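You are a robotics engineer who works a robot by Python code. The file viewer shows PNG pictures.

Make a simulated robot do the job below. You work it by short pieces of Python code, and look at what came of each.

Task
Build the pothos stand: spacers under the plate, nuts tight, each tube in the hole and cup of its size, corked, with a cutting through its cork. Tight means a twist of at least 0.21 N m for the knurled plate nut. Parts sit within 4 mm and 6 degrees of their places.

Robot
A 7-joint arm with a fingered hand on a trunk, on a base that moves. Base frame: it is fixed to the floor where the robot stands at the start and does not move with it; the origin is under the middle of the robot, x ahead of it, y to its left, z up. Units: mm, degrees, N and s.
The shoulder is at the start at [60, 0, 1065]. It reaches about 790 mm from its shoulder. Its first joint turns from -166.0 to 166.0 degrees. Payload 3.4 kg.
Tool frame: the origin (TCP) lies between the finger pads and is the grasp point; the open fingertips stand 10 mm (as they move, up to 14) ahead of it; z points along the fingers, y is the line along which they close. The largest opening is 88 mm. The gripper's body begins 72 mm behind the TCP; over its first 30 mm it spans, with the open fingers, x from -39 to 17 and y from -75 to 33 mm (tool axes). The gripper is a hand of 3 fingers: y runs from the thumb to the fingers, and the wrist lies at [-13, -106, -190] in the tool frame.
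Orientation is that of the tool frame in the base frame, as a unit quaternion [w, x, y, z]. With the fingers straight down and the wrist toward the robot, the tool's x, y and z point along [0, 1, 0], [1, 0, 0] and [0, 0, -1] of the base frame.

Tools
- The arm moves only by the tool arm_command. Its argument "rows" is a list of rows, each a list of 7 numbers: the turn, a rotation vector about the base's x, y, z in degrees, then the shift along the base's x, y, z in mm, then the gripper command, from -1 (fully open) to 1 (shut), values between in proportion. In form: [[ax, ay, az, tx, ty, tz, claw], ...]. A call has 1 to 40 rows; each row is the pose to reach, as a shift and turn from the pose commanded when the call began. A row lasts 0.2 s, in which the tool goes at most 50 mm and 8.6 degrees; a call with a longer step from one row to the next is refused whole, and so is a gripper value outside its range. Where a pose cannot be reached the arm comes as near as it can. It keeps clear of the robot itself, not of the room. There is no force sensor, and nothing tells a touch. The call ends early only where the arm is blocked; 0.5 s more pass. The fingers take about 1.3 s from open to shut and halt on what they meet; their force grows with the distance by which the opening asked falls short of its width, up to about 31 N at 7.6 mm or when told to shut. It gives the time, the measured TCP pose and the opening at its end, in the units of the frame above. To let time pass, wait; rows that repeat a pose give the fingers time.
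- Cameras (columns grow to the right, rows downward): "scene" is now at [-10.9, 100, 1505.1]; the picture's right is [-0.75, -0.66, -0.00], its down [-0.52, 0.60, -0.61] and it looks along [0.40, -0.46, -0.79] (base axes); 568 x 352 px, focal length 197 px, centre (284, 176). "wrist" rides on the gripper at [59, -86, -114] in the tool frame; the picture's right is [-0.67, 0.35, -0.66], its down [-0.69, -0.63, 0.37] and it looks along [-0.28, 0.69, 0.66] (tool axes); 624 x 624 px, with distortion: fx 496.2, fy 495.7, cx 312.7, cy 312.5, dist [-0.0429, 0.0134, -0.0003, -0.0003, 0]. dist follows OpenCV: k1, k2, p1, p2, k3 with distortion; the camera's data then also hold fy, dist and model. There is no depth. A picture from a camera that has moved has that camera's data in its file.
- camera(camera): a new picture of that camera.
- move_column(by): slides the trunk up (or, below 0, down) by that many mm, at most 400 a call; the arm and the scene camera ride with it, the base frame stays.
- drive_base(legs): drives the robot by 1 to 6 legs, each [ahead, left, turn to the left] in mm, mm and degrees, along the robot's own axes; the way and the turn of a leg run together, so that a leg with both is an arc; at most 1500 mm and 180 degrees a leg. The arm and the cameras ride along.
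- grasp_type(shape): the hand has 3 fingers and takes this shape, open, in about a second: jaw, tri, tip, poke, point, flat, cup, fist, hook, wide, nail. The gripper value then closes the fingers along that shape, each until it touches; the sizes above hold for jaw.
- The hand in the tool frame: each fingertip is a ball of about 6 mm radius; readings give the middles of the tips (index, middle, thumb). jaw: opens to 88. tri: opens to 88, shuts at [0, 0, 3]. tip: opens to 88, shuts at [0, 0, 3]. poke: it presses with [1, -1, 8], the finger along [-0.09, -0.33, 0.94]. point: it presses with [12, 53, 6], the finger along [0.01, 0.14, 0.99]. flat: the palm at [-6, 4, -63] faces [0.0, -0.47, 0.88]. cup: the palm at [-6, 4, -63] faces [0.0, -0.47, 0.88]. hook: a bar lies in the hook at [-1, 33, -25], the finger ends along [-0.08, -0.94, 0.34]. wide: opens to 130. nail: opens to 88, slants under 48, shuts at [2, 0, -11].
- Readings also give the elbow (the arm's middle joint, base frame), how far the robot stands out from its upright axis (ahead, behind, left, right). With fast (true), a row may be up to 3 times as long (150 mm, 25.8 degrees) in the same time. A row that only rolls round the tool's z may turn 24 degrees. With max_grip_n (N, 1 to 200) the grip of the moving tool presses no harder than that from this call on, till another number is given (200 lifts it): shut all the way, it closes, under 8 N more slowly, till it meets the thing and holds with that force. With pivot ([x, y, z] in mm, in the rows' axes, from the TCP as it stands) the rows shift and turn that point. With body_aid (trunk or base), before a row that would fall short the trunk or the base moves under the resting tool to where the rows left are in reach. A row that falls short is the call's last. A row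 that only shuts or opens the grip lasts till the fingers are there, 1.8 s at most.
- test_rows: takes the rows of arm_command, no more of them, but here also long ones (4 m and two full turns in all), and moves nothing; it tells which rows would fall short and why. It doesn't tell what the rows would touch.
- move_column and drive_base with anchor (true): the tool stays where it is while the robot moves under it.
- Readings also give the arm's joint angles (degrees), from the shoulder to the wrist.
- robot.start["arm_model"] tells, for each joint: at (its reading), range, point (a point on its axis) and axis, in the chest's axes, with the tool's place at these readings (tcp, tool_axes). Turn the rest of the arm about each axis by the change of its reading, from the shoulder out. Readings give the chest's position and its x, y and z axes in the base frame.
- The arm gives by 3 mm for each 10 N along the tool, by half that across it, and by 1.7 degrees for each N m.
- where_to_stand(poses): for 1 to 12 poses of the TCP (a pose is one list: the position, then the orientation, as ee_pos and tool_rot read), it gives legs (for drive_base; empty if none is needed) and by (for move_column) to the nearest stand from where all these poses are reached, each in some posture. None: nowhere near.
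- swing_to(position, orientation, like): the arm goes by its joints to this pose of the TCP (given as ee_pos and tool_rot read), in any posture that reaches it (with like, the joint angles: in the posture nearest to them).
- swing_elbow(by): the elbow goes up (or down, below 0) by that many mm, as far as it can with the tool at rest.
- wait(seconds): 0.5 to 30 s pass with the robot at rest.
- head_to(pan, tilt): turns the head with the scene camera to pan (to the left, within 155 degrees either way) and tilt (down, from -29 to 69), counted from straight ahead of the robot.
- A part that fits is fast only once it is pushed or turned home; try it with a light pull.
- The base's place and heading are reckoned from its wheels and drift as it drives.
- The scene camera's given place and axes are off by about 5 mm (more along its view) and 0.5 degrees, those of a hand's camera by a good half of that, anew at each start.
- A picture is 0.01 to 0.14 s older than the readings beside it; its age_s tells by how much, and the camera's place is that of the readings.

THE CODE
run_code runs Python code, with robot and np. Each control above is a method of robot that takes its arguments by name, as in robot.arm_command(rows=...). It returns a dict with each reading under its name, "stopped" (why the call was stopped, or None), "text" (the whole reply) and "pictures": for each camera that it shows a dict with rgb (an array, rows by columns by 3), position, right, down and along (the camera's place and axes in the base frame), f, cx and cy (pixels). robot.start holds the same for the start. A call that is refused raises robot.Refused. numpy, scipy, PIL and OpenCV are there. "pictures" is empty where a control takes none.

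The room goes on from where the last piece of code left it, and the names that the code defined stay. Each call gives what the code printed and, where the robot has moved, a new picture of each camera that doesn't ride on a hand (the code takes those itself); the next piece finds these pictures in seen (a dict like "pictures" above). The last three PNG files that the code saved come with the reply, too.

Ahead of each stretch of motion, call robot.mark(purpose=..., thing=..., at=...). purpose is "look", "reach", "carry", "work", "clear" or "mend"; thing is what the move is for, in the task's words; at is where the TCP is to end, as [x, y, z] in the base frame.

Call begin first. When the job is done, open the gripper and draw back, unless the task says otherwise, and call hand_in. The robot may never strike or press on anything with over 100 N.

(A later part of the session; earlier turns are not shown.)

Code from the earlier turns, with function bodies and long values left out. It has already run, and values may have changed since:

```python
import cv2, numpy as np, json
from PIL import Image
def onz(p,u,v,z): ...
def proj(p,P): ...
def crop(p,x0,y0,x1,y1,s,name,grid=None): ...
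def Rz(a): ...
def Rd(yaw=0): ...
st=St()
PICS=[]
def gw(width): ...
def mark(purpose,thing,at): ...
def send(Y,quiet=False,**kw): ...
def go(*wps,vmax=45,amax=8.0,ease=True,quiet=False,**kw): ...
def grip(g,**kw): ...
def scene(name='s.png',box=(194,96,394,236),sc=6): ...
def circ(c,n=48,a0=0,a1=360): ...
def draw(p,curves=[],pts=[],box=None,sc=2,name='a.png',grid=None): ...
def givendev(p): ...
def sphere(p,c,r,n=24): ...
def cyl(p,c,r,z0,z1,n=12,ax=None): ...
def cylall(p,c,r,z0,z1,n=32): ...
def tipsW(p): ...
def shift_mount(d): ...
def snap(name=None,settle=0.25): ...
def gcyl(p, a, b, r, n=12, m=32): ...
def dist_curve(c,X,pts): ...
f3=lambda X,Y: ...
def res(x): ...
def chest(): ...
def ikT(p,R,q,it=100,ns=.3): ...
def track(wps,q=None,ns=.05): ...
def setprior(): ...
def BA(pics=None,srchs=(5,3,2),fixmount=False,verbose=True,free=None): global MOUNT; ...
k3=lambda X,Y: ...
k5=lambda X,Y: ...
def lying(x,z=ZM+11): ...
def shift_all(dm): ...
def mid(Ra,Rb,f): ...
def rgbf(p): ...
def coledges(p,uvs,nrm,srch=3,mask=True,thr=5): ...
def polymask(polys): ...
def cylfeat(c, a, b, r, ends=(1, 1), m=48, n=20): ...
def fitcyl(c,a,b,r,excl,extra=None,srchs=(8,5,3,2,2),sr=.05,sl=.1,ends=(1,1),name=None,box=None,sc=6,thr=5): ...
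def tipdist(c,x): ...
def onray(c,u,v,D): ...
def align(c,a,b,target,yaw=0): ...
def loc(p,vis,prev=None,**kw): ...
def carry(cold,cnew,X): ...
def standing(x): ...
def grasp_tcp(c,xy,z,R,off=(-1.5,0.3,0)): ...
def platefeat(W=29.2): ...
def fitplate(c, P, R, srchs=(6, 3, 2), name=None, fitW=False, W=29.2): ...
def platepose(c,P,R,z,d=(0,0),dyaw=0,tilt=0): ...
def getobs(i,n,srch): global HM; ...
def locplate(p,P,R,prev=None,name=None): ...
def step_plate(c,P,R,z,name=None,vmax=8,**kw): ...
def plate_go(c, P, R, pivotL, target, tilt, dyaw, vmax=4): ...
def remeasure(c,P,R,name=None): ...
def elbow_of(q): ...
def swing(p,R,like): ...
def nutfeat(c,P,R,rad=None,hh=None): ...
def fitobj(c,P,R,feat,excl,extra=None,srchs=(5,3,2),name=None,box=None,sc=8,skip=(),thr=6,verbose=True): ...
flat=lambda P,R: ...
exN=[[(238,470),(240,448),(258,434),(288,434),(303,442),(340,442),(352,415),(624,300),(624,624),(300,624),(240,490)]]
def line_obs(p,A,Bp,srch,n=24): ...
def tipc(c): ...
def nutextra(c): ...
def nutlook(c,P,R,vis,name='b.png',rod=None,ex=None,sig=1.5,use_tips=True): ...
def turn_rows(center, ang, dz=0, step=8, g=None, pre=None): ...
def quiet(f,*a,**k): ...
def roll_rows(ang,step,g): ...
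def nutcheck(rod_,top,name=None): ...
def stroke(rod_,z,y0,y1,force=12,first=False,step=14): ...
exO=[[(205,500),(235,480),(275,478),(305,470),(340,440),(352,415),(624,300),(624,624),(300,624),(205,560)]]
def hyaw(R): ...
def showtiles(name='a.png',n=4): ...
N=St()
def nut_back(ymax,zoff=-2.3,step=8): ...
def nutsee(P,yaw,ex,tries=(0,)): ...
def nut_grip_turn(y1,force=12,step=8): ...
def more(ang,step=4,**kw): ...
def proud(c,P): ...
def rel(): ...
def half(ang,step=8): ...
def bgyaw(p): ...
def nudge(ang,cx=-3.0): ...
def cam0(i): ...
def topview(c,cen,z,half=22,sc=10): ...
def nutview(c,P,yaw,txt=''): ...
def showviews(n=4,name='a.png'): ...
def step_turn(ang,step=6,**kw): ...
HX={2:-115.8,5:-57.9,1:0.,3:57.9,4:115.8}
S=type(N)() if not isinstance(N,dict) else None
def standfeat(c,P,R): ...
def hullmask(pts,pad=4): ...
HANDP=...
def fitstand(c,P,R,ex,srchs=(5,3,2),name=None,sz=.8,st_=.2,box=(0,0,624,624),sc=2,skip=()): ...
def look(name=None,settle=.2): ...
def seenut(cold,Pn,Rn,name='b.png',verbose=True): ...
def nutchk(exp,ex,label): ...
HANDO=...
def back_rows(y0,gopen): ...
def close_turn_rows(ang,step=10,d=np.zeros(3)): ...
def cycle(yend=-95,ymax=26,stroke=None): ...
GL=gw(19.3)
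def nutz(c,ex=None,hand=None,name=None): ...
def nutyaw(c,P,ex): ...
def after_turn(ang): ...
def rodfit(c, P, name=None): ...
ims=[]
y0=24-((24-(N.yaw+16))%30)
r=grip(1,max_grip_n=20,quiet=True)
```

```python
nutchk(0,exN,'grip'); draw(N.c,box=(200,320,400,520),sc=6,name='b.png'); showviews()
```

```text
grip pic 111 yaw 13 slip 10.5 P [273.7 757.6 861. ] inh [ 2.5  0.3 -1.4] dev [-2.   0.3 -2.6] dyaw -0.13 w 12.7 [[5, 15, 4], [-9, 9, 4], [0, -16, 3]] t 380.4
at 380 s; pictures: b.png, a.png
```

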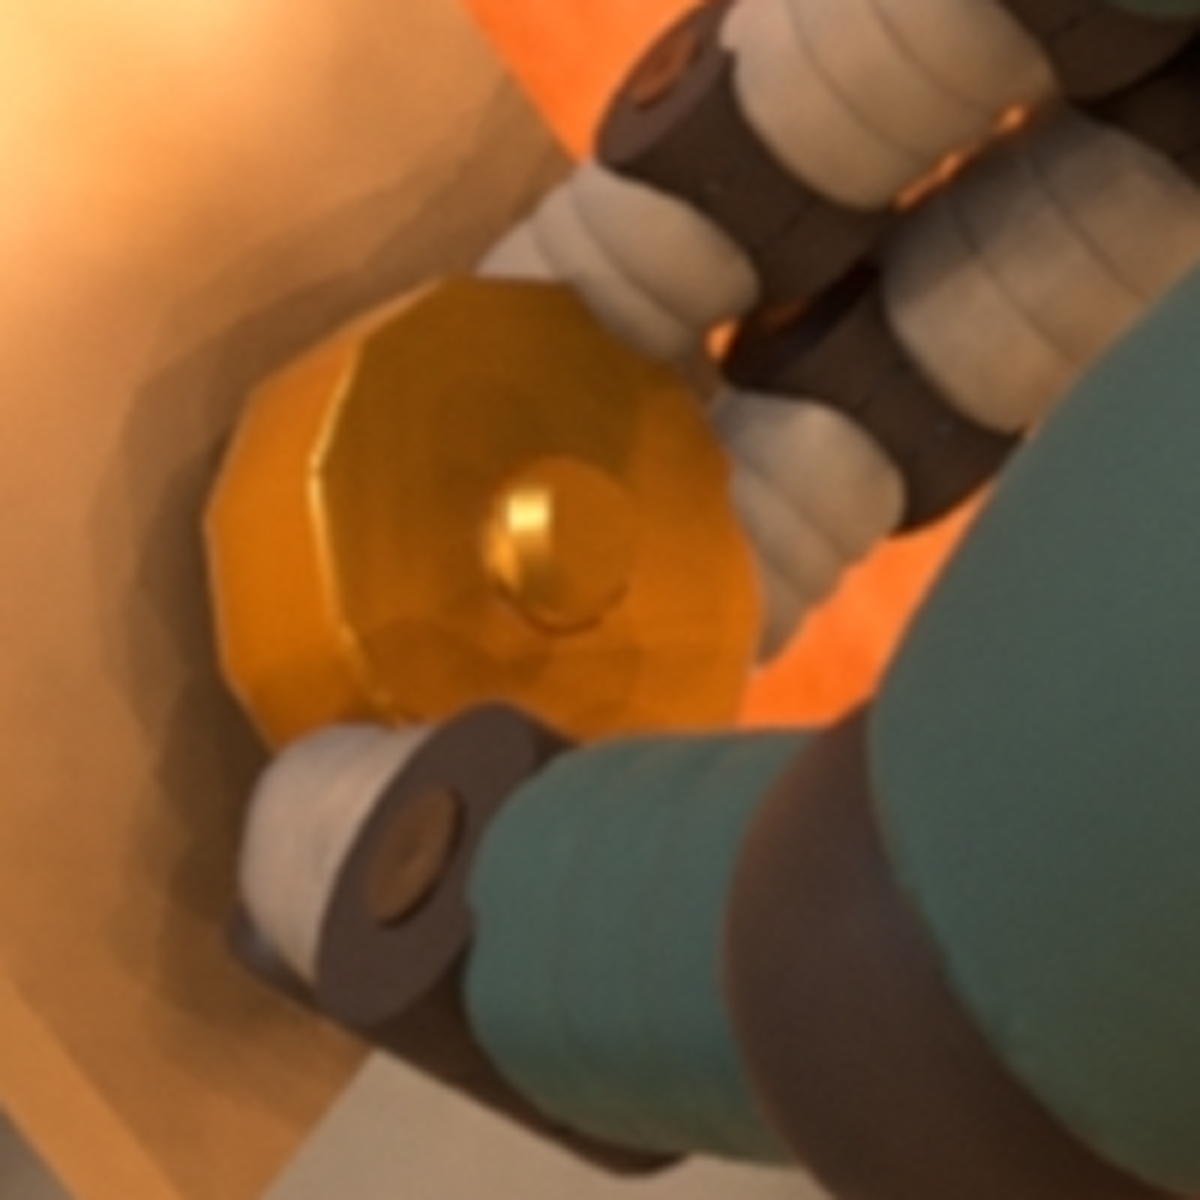

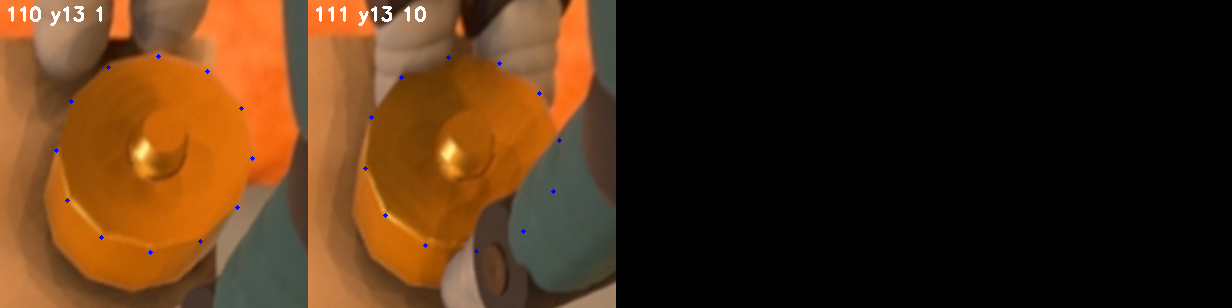

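```python
d=st.R@np.array([1.2,0.4,0.7])
send(np.array([[0,0,0,*d,GL],[0,0,0,*d,GL]]),quiet=True,max_grip_n=14)
nutchk(-8,exN,'grip')
N.cen=st.p+st.R@np.array([-0.4,0.0,0])
for k in range(5):
    d,inh,tp=step_turn(-21,step=9)
    if d>-11 or not(-2.8<inh[0]<2.6) or tp[:2,1].min()<11: break
nutz(N.c); showviews()
```

```text
grip pic 112 yaw 13 slip 13.2 P [274.6 757.5 861. ] inh [-0.5  0.5 -2.3] dev [-1.1 -0.6 -2.6] dyaw -0.08 w 19.6 [[5, 17, 3], [-10, 16, 3], [-1, -19, 3]] t 381.3
pic 113 hand -21 nut -8.2 P [274.  757.4 861. ] inh [ 0.8  0.2 -2.6] dev tool [-1.9 -0.4 -1.5] dyaw 0.03 -0.18 cost 1.04 [[5.4, 17.2, 3.6], [-10.4, 15.9, 3.3], [-2.5, -18.7, 3.5]]
    rod [273.  757.8 849. ] yaw 0.60 nut top over plate 12.92 model 12.67 turned 1505
at 383 s; pictures: scene, a.png
```

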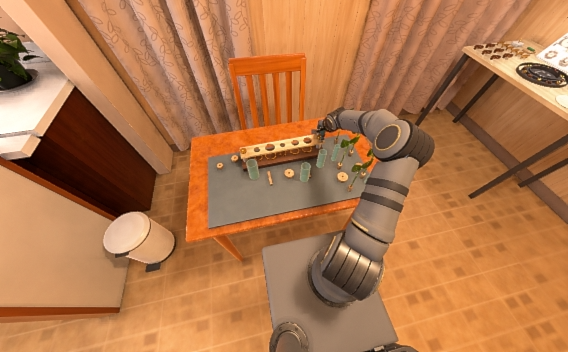

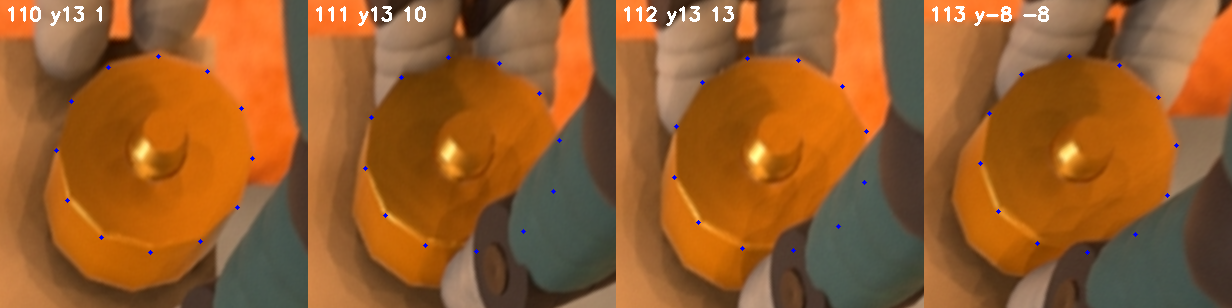

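```python
N.cen=st.p+st.R@np.array([0.0,0.0,0])
for k in range(4):
    d,inh,tp=step_turn(-21,step=9)
    if d>-11 or not(-2.8<inh[0]<2.6) or tp[:2,1].min()<11: break
nutz(N.c); showviews()
```

```text
pic 114 hand -21 nut -3.0 P [273.5 757.5 861. ] inh [-1.  -0.1 -2.7] dev tool [ 1.1  0.1 -1.9] dyaw 0.49 0.48 cost 1.17 [[4.1, 16.6, 3.9], [-9.9, 17.7, 4.2], [-3.1, -20.5, 2.6]]
    rod [273.2 757.2 850.3] yaw 0.10 nut top over plate 11.25 model 12.66 turned 1505
at 384 s; pictures: scene, a.png
```

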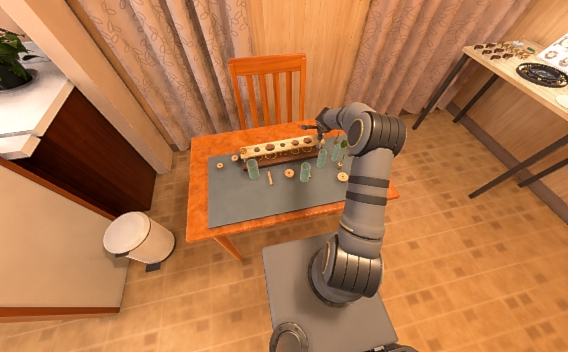

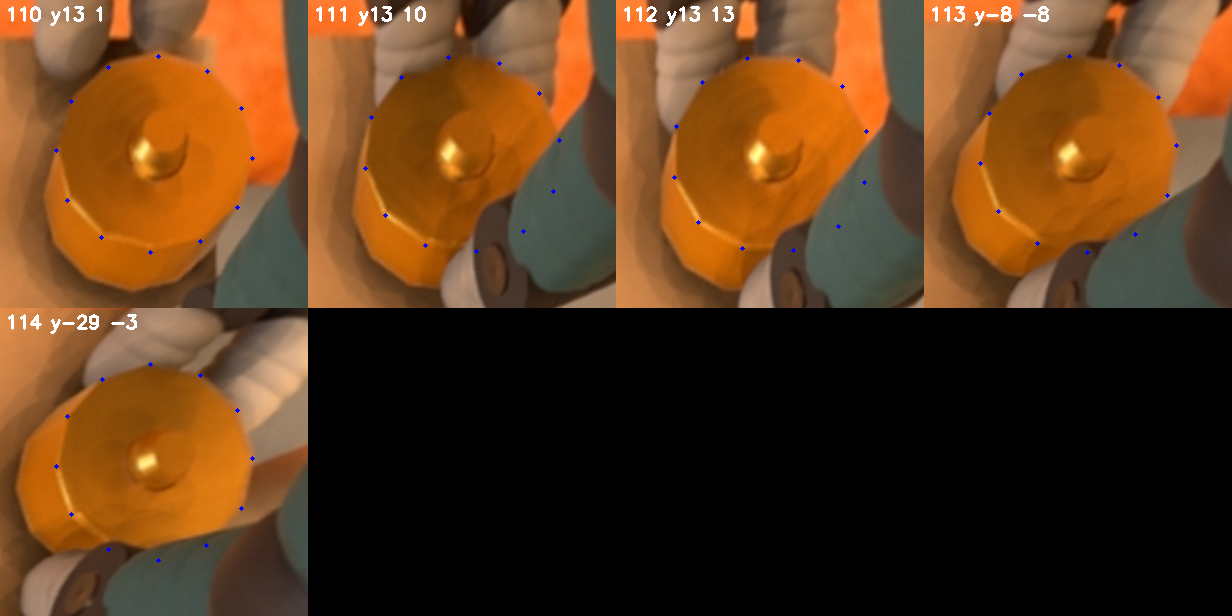

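```python
r=grip(1,max_grip_n=200,quiet=True); print(r['grip_width'],r['fingertips'])
N.cen=st.p+st.R@np.array([0.0,1.5,0])
for k in range(2):
    d,inh,tp=step_turn(-14,step=6)
    if not(-3<inh[0]<2.6) or tp[:2,1].min()<11 or givendev(PICS[-1])[5]>.8: break
showviews()
```

```text
11.7 [[6.4, 16.3, 3.8], [-8.6, 16.8, 4.9], [-1.5, -19.0, 4.0]]
pic 115 hand -14 nut -0.2 P [273.9 758.4 861. ] inh [ 3.8 -1.2 -2.7] dev tool [-6.3  3.8  0.2] dyaw -0.16 0.07 cost 1.38 [[4.3, 13.0, 3.3], [-6.1, 10.3, 4.4], [-4.6, -12.4, 3.7]]
at 386 s; pictures: scene, a.png
```

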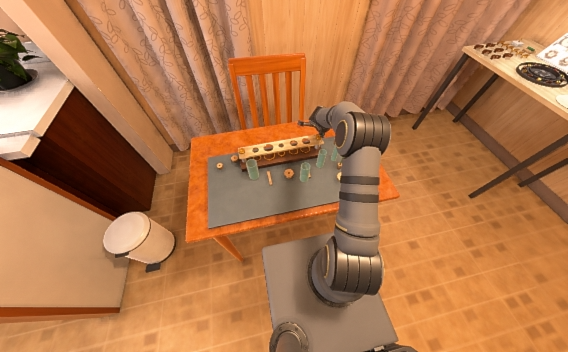

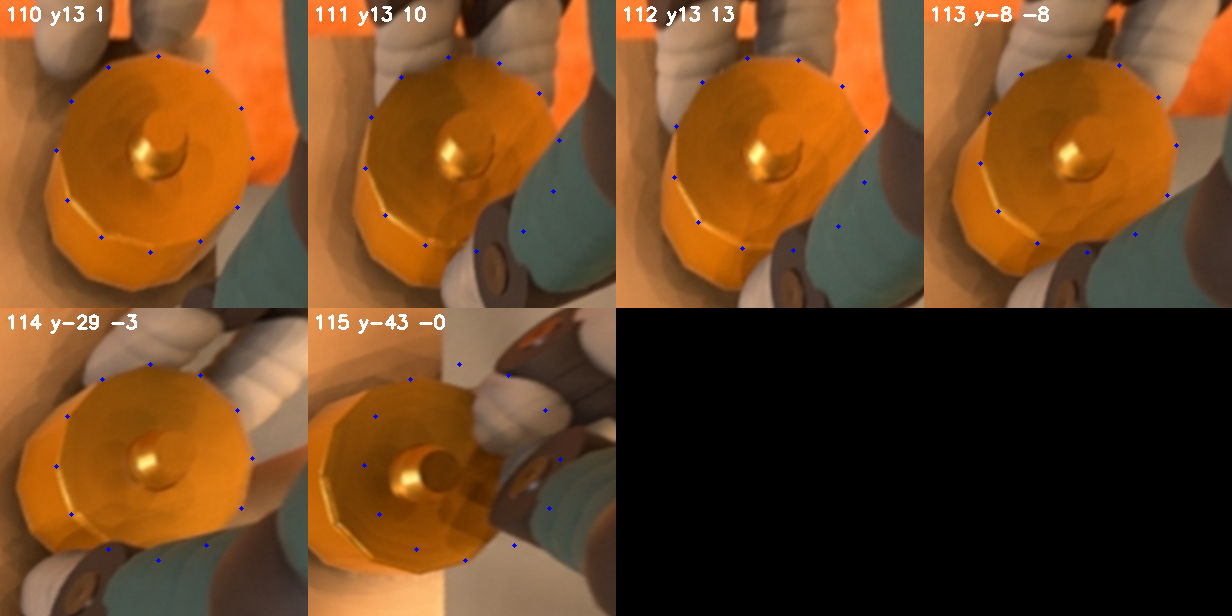

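```python
draw(N.c,name='b.png'); mark('mend','second plate nut',st.p)
r=grip(gw(52)); c=look('w.png'); print(givendev(PICS[-1]).round(2)); scene('s.png');
```

```text
t 391.6 p [277.  757.7 857.6] dp [ 3.7 -0.3  0.2] dR [-0.07  0.09  0.18] w 56.4 q [ 19.  47.  12.  84. -60.  30.  77.] stop None
[ 4.52  0.03 -0.08  0.12  0.24  0.38]
at 392 s; pictures: scene, b.png, w.png, s.png
```

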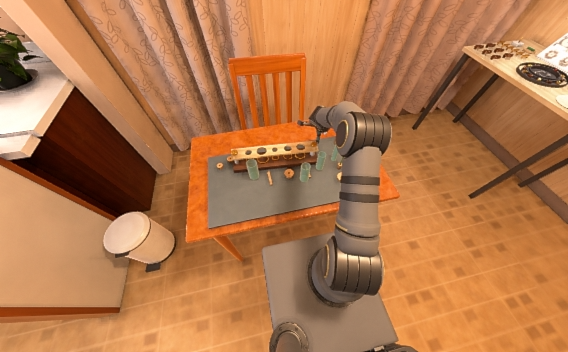

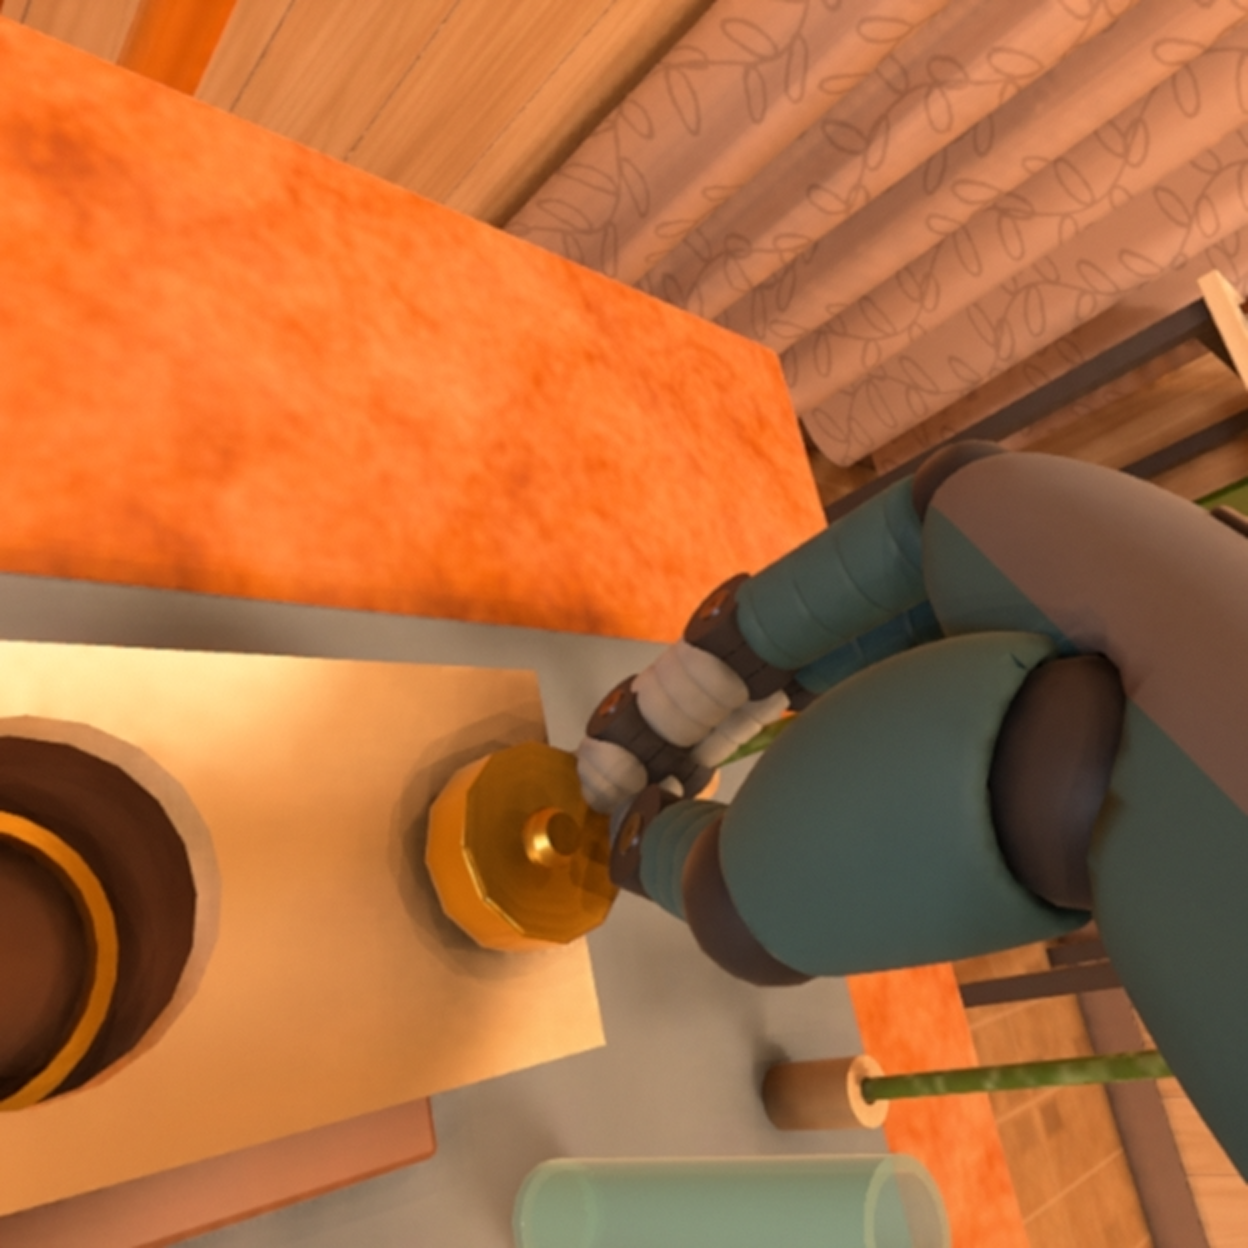

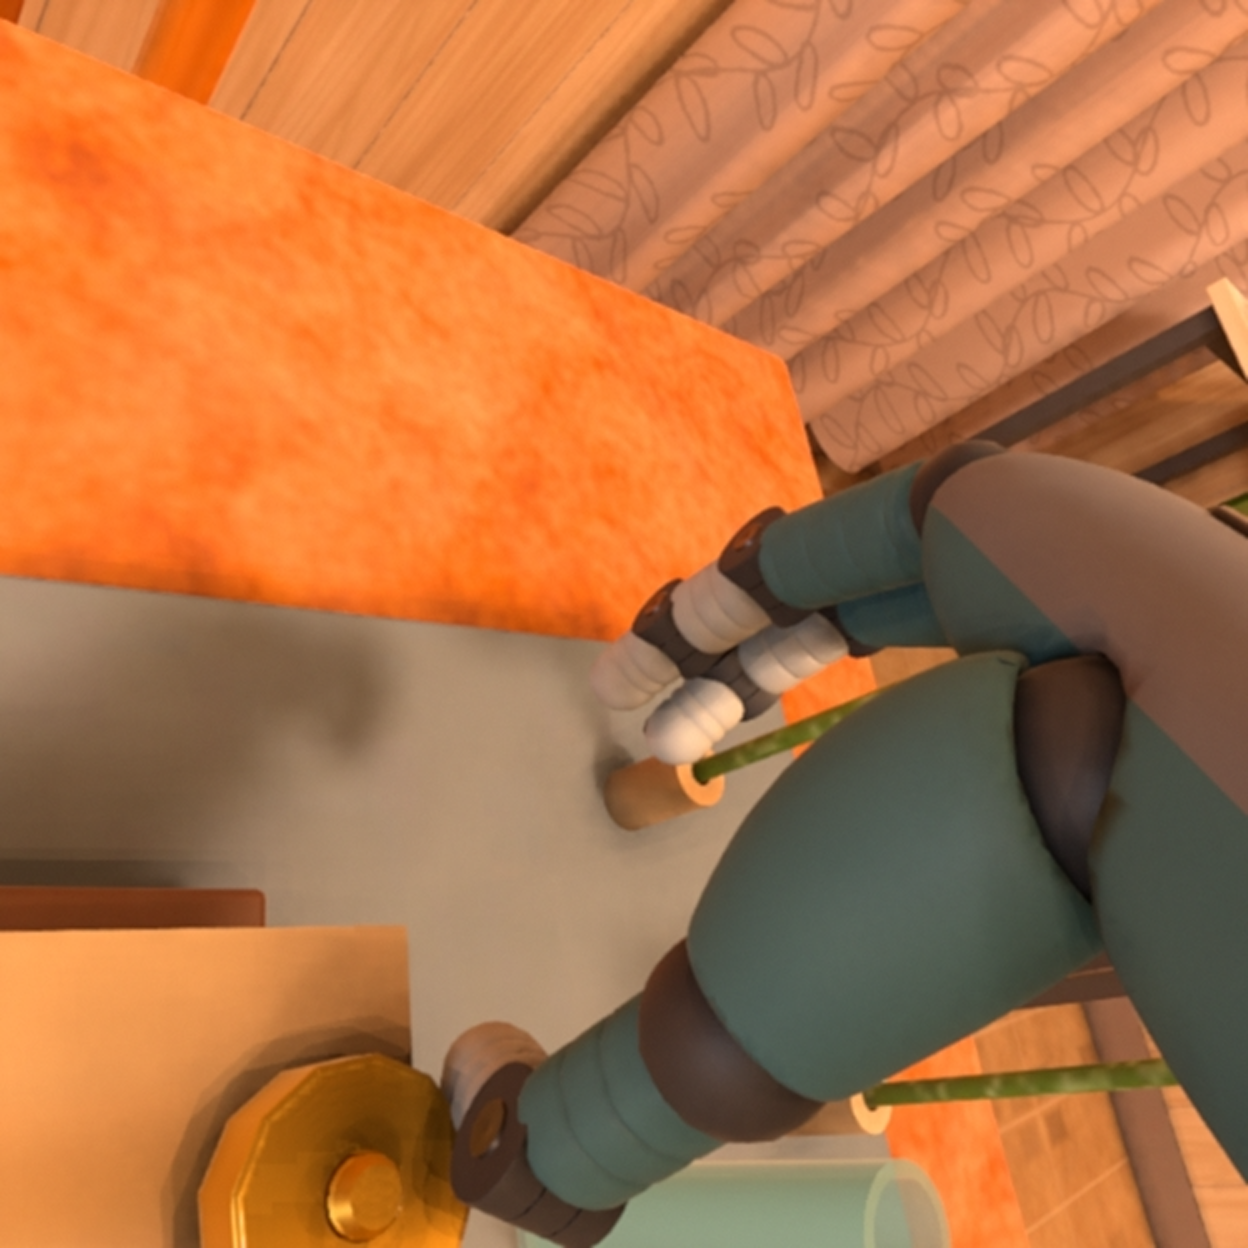

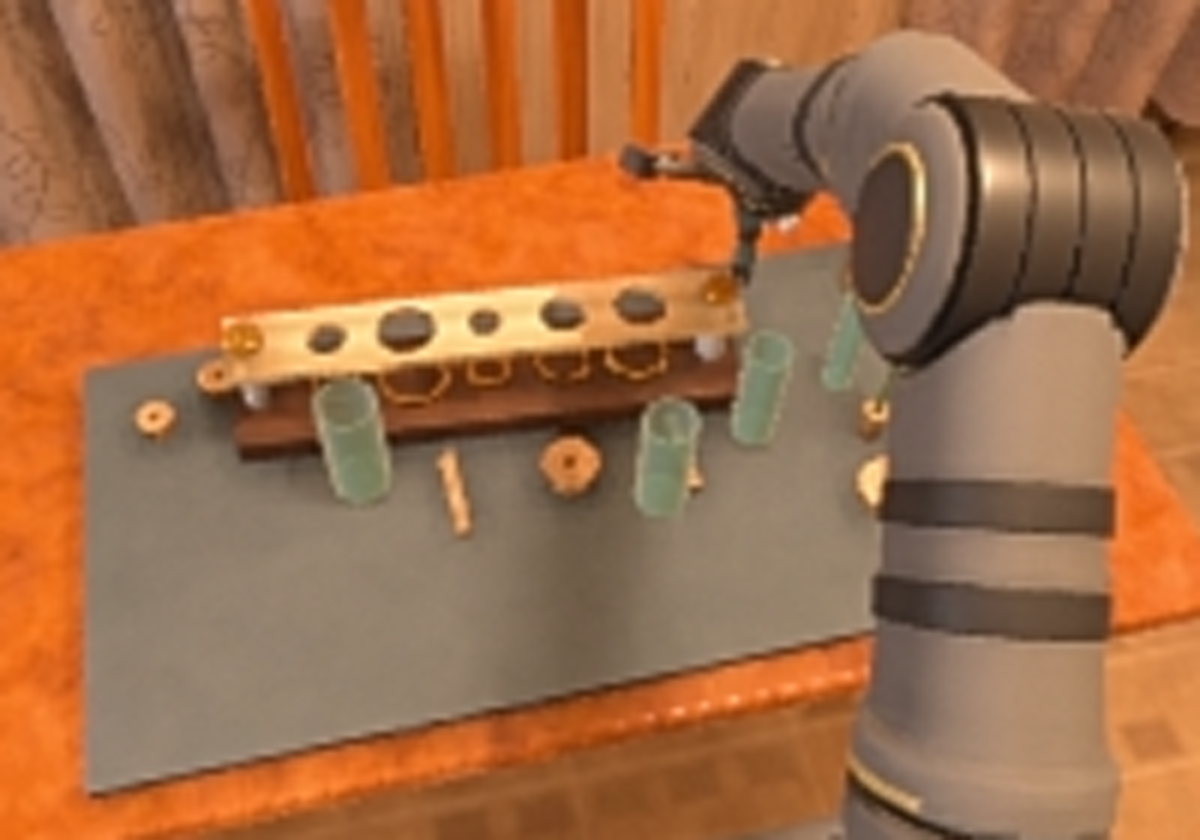

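```python
c=cam0(PICS[-1]['i']); print(c['i'],c['t'],st.r['fingertips'],tipsW(c))
print('rod top if upright',onz(c,186,596,864),'plate corner',onz(c,203,463,848.3),'back edge',onz(c,0,466,848.3),'end edge',onz(c,206,528,848.3),'base corner',onz(c,131,445,790.5),onz(c,0,443,790.5))
sc_=scene('s.png',box=(220,125,350,195),sc=10)
crop(PICS[-1],0,400,330,624,4,'a.png',grid=20)
best=None
for y0 in (0,10,20):
    P_,R_=fitobj(c,onz(c,177,598,861),Rz(y0),nutfeat,[[(222,510),(275,510),(624,300),(624,624),(228,624)]],srchs=(10,6,3,2),skip=(2,),name='b.png',box=(80,500,280,624),sc=6)
```

```text
116 [276.53084408 757.95223704 857.44741222] [[5.4, 32.1, 4.0], [-8.5, 32.1, 3.7], [-2.8, -37.5, -0.9]] [[294.37424019 785.17558862 853.43837941]
 [304.57230924 775.72956357 853.70670461]
 [253.10387335 728.53738885 858.36596982]]
rod top if upright [233.16671001 722.47983908 864.        ] plate corner [250.36264526 749.69823515 848.3       ] back edge [203.22701029 754.61605389 848.3       ] end edge [248.84188549 733.63994526 848.3       ] base corner [256.40517571 764.23756739 790.5       ] [214.87593469 768.72716988 790.5       ]
P [231.59 723.   866.86] yaw -4.8 tilt [ 8.  12.1] sd [0.7 0.1 1.8 1.6 0.7 1.2] [(0, 8, 0.88), (1, 5, 1.14), (3, 6, 0.29)]
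P [233.11 722.37 862.84] yaw 12.3 tilt [7.2 3.8] sd [0.3 0.1 0.8 0.7 0.5 0.9] [(0, 7, 0.21), (1, 8, 0.02), (3, 5, 0.03)]
P [233.48 722.04 860.96] yaw 15.1 tilt [ 0.8 -0.1] sd [0.3 0.1 0.7 0.9 0.7 1. ] [(0, 4, 0.2), (1, 8, 0.08), (3, 11, 0.58)]
at 392 s; pictures: s.png, a.png, b.png
```

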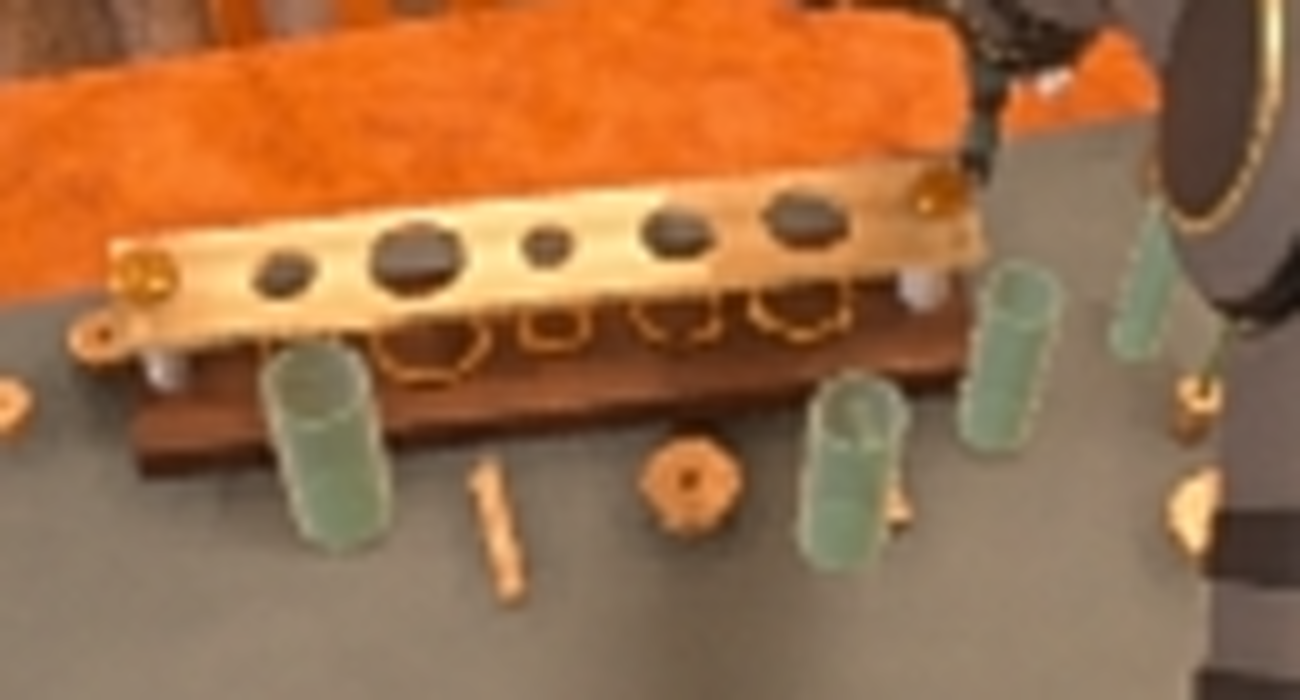

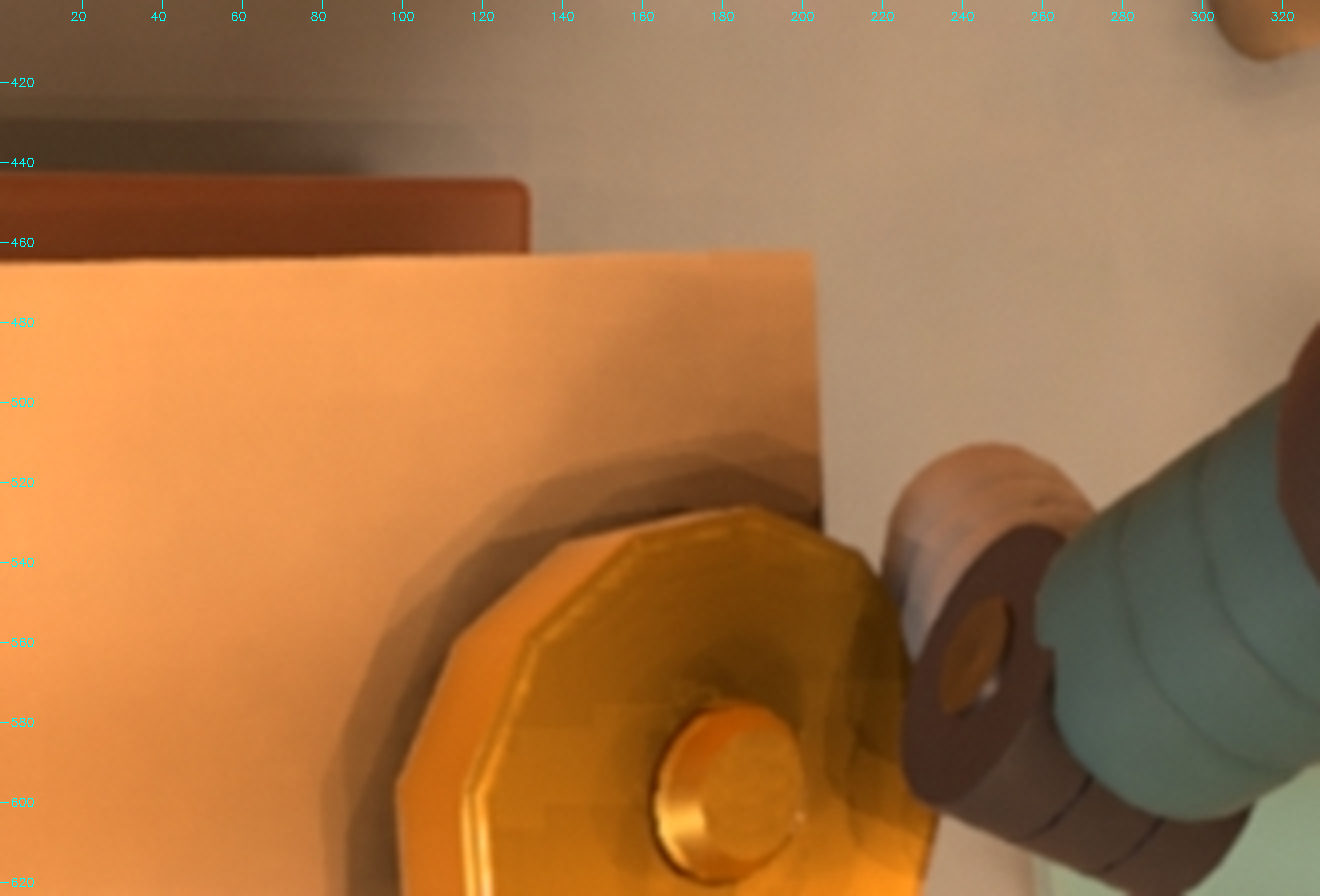

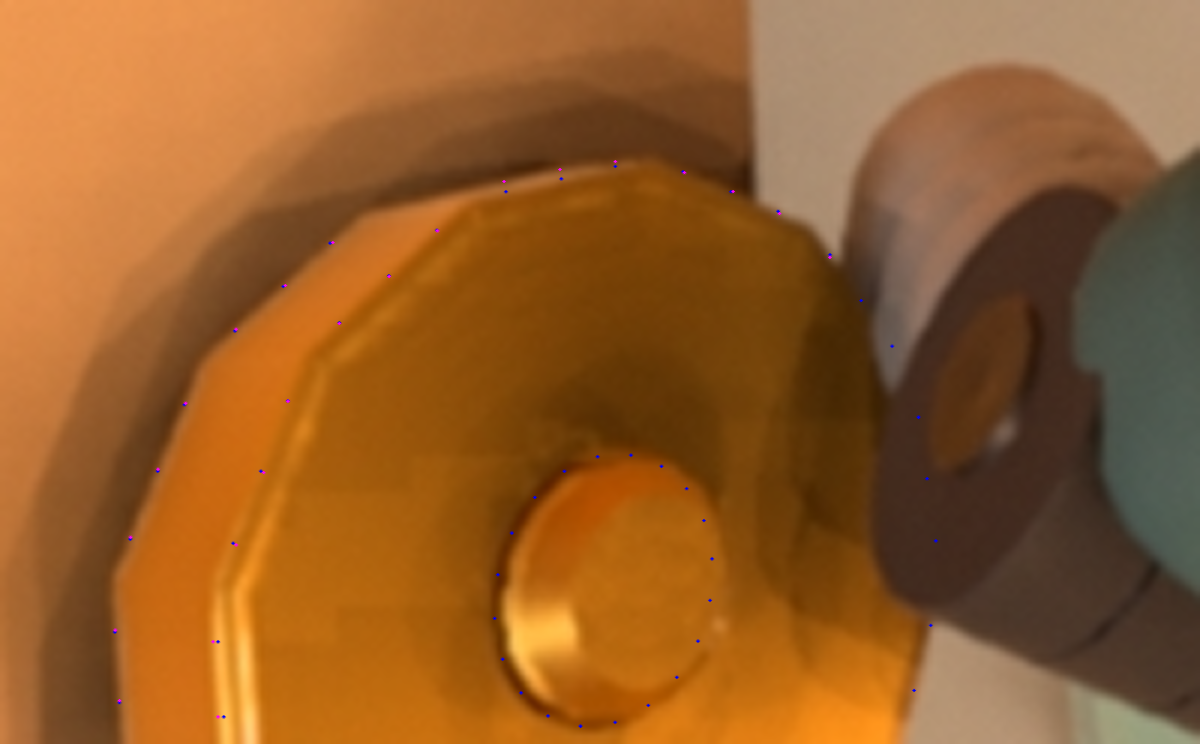

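```python
mark('mend','stand',(117,734,847))
go((st.p+[9,3,1],st.R),(st.p+[11,4,22],st.R),((230,755,900),Rd(-28),-1),((135,738,895),Rd(-8),-1),((118,735,880),Rd(-6),-1),vmax=35)
c=look('w.png'); scene('s.png',box=(210,125,380,205),sc=8);
```

```text
t 394.4 p [120.1 734.9 880.9] dp [ 2.1 -0.1  0.9] dR [-0.25  0.05  0.27] w 84.8 q [ 19.  37.  25. 100. -63.  17.  57.] stop None
at 394 s; pictures: scene, w.png, s.png
```

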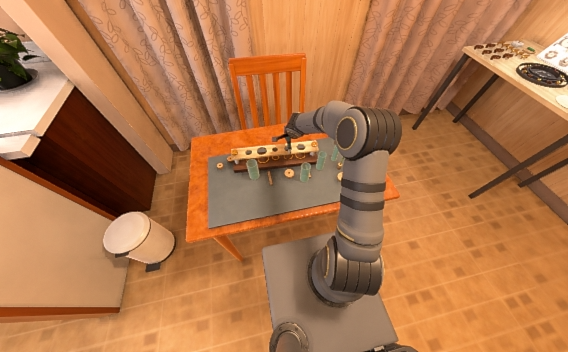

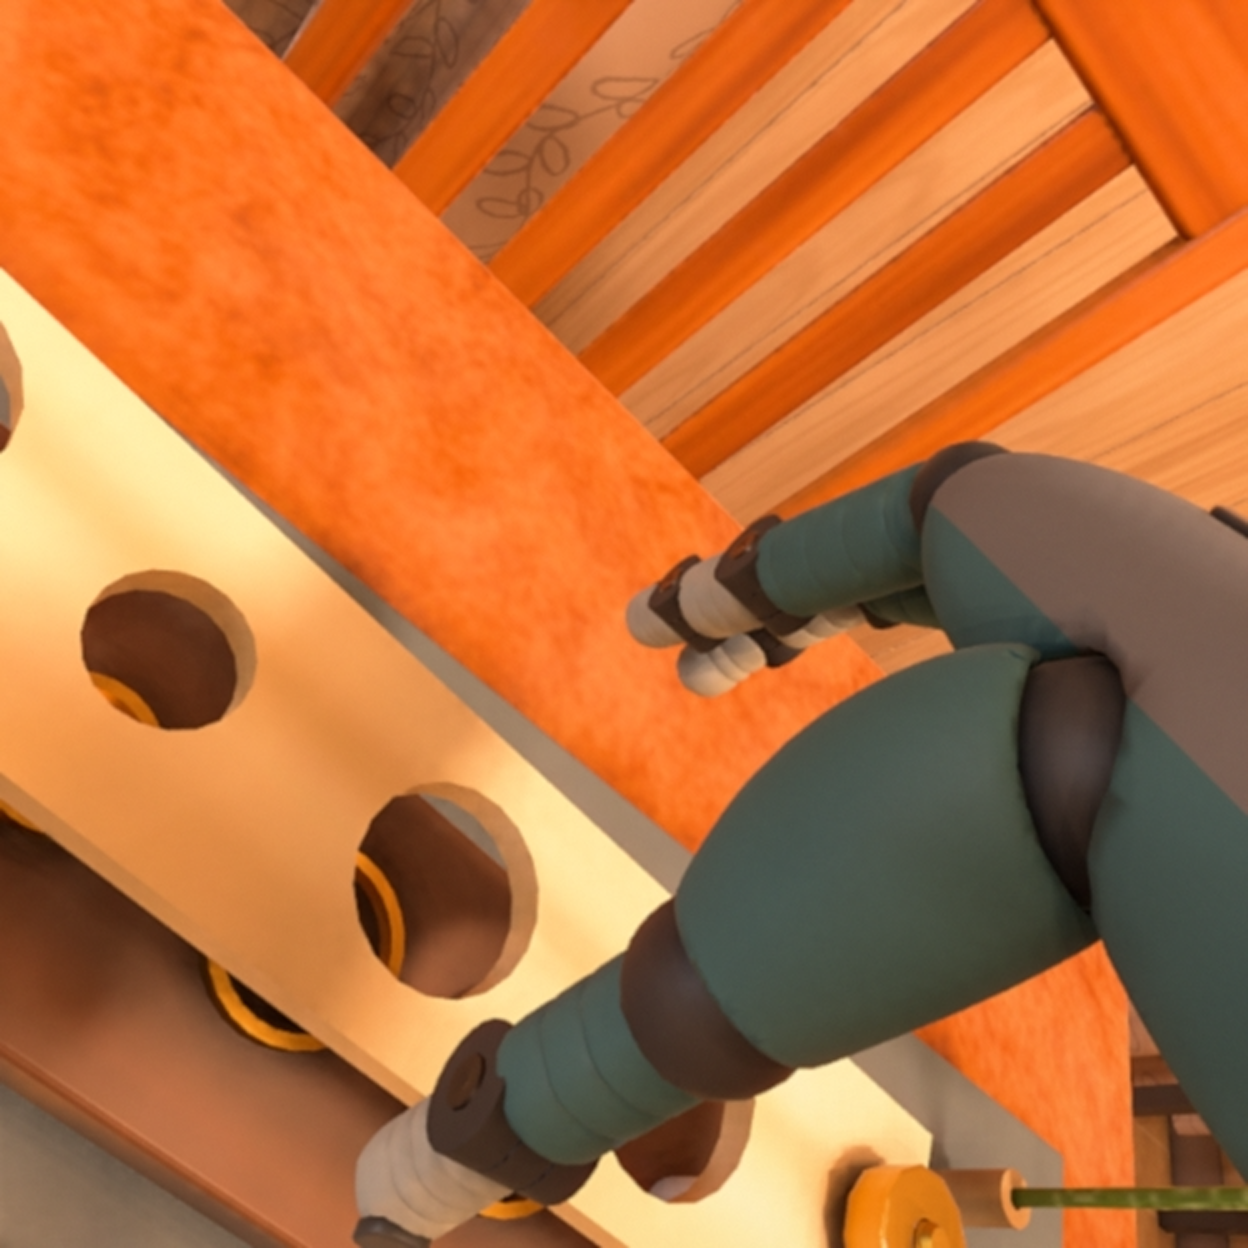

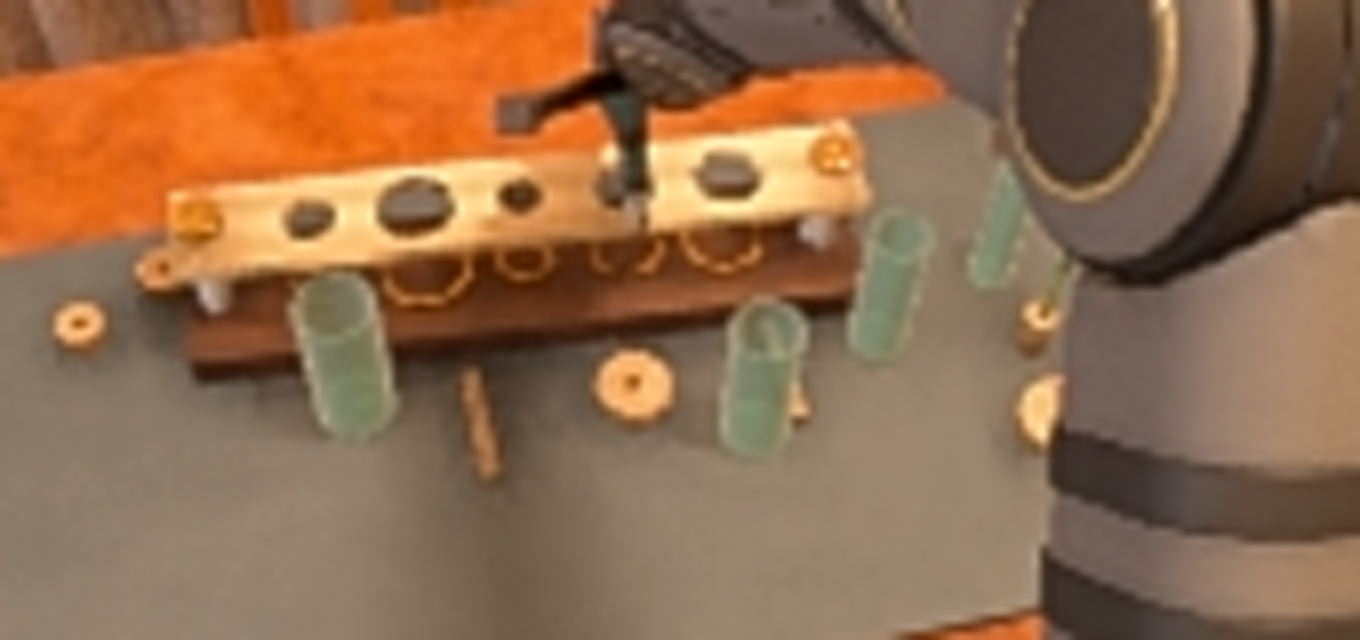

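```python
HANDF=[(308,295),(335,272),(365,250),(460,220),(480,215),(624,250),(624,624),(624,580),(552,475),(400,540),(350,560),(305,590),(280,610),(220,624),(170,624),(172,575),(215,540),(240,505),(305,478),(335,440),(335,340),(312,330)]
def standinit(c,obs):
    # obs: {hole size: pixel of its middle}
    ks=list(obs); W=np.array([onz(c,*obs[k],848.3) for k in ks]); xs=np.array([HX[k] for k in ks])
    d=(W[-1]-W[0])/(xs[-1]-xs[0]); yaw=np.degrees(np.arctan2(d[1],d[0])); R=Rz(yaw); return (W-np.outer(xs,R[:,0])).mean(0),R
P0,R0=standinit(c,{1:(84.5,325),3:(223,445)})
S.P,S.R=fitstand(c,P0,R0,[HANDF],name='a.png'); print([(k,(S.P+S.R@[x,0,0]).round(1)) for k,x in HX.items()],S.P+S.R@[174.65,0,0],S.P+S.R@[-174.65,0,0])
print('base front edge',onz(c,0,535,790.5)-S.P,(onz(c,0,525,790.5)-S.P)@S.R)
```

```text
P [ 59.45 738.16 849.31] yaw -5.6 tilt [ 0.  -0.3] sd [0.  0.1 0.1 0.1 0.1 0. ] [(1, 39, 0.33), (3, 39, 0.33), (4, 14, 0.24), (5, 6, 0.67), (6, 31, 0.05), (7, 10, 0.1), (8, 13, 0.17), (9, 3, 0.15)]
[(2, array([-55.8, 749.5, 849.4])), (5, array([  1.8, 743.8, 849.4])), (1, array([ 59.5, 738.2, 849.3])), (3, array([117.1, 732.5, 849.3])), (4, array([174.7, 726.8, 849.2]))] [233.26640925 721.08510097 849.18328587] [-114.36051746  755.23103076  849.4388244 ]
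base front edge [ 23.75324877 -49.37122794 -58.81105513] [ 26.40783476 -44.77164356 -58.5789864 ]
at 394 s; pictures: a.png
```

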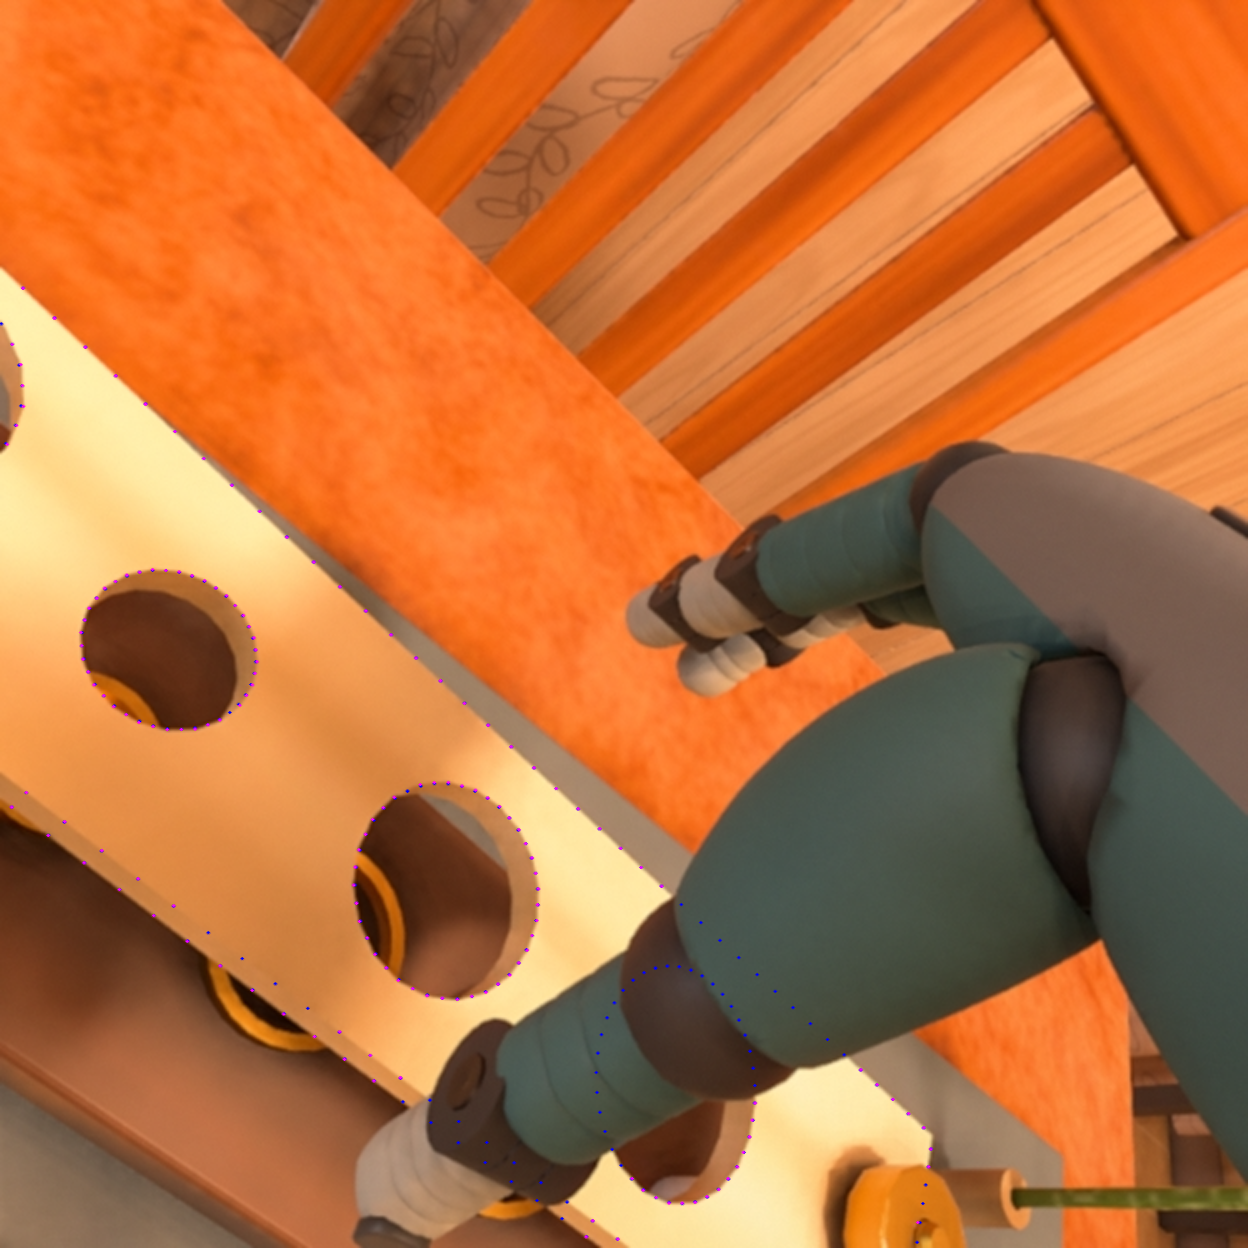

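```python
Rg=Rd(-5.6); h3=S.P+S.R@[57.9,0,0]
tg=grasp_tcp(c,h3[:2],847.0,Rg,off=(0,-0.3,0)); print(tg)
go((tg+[0,0,15],Rg),(tg,Rg),vmax=18)
r=grip(1,max_grip_n=26); print(r['fingertips'])
if 50<r['grip_width']<60:
    mark('mend','stand',tg+[43,31,0])
    go((tg+[10,11,0],Rd(-4)),(tg+[43.5,32,0],Rd(-.7)),vmax=7)
    c=look('w.png'); print(st.r['fingertips']); scene('s.png',box=(210,125,380,205),sc=8)
```

```text
[115.72212007 732.12516766 846.68105819]
t 395.5 p [116.8 732.  845.8] dp [ 1.1 -0.2 -0.9] dR [-0.25  0.04  0.29] w 84.8 q [ 11.  39.  15. 100. -70.  11.  68.] stop None
t 398.1 p [114.7 732.2 844. ] dp [-1.   0.1 -2.7] dR [-0.41  0.02  0.29] w 52.5 q [ 11.  39.  15. 101. -70.  11.  68.] stop None
[[4.6, 33.6, 4.2], [-8.4, 35.1, 3.2], [-0.1, -30.8, 3.1]]
t 400.7 p [159.7 766.5 844.2] dp [ 0.5  2.4 -2.5] dR [ 0.38  0.16 -0.39] w 22.7 q [ 28.  49.  30.  90. -62.  15.  42.] stop None
[[3.9, 20.6, 2.2], [-9.7, 12.5, 1.6], [1.7, -1.4, -3.0]]
at 402 s; pictures: scene, w.png, s.png
```

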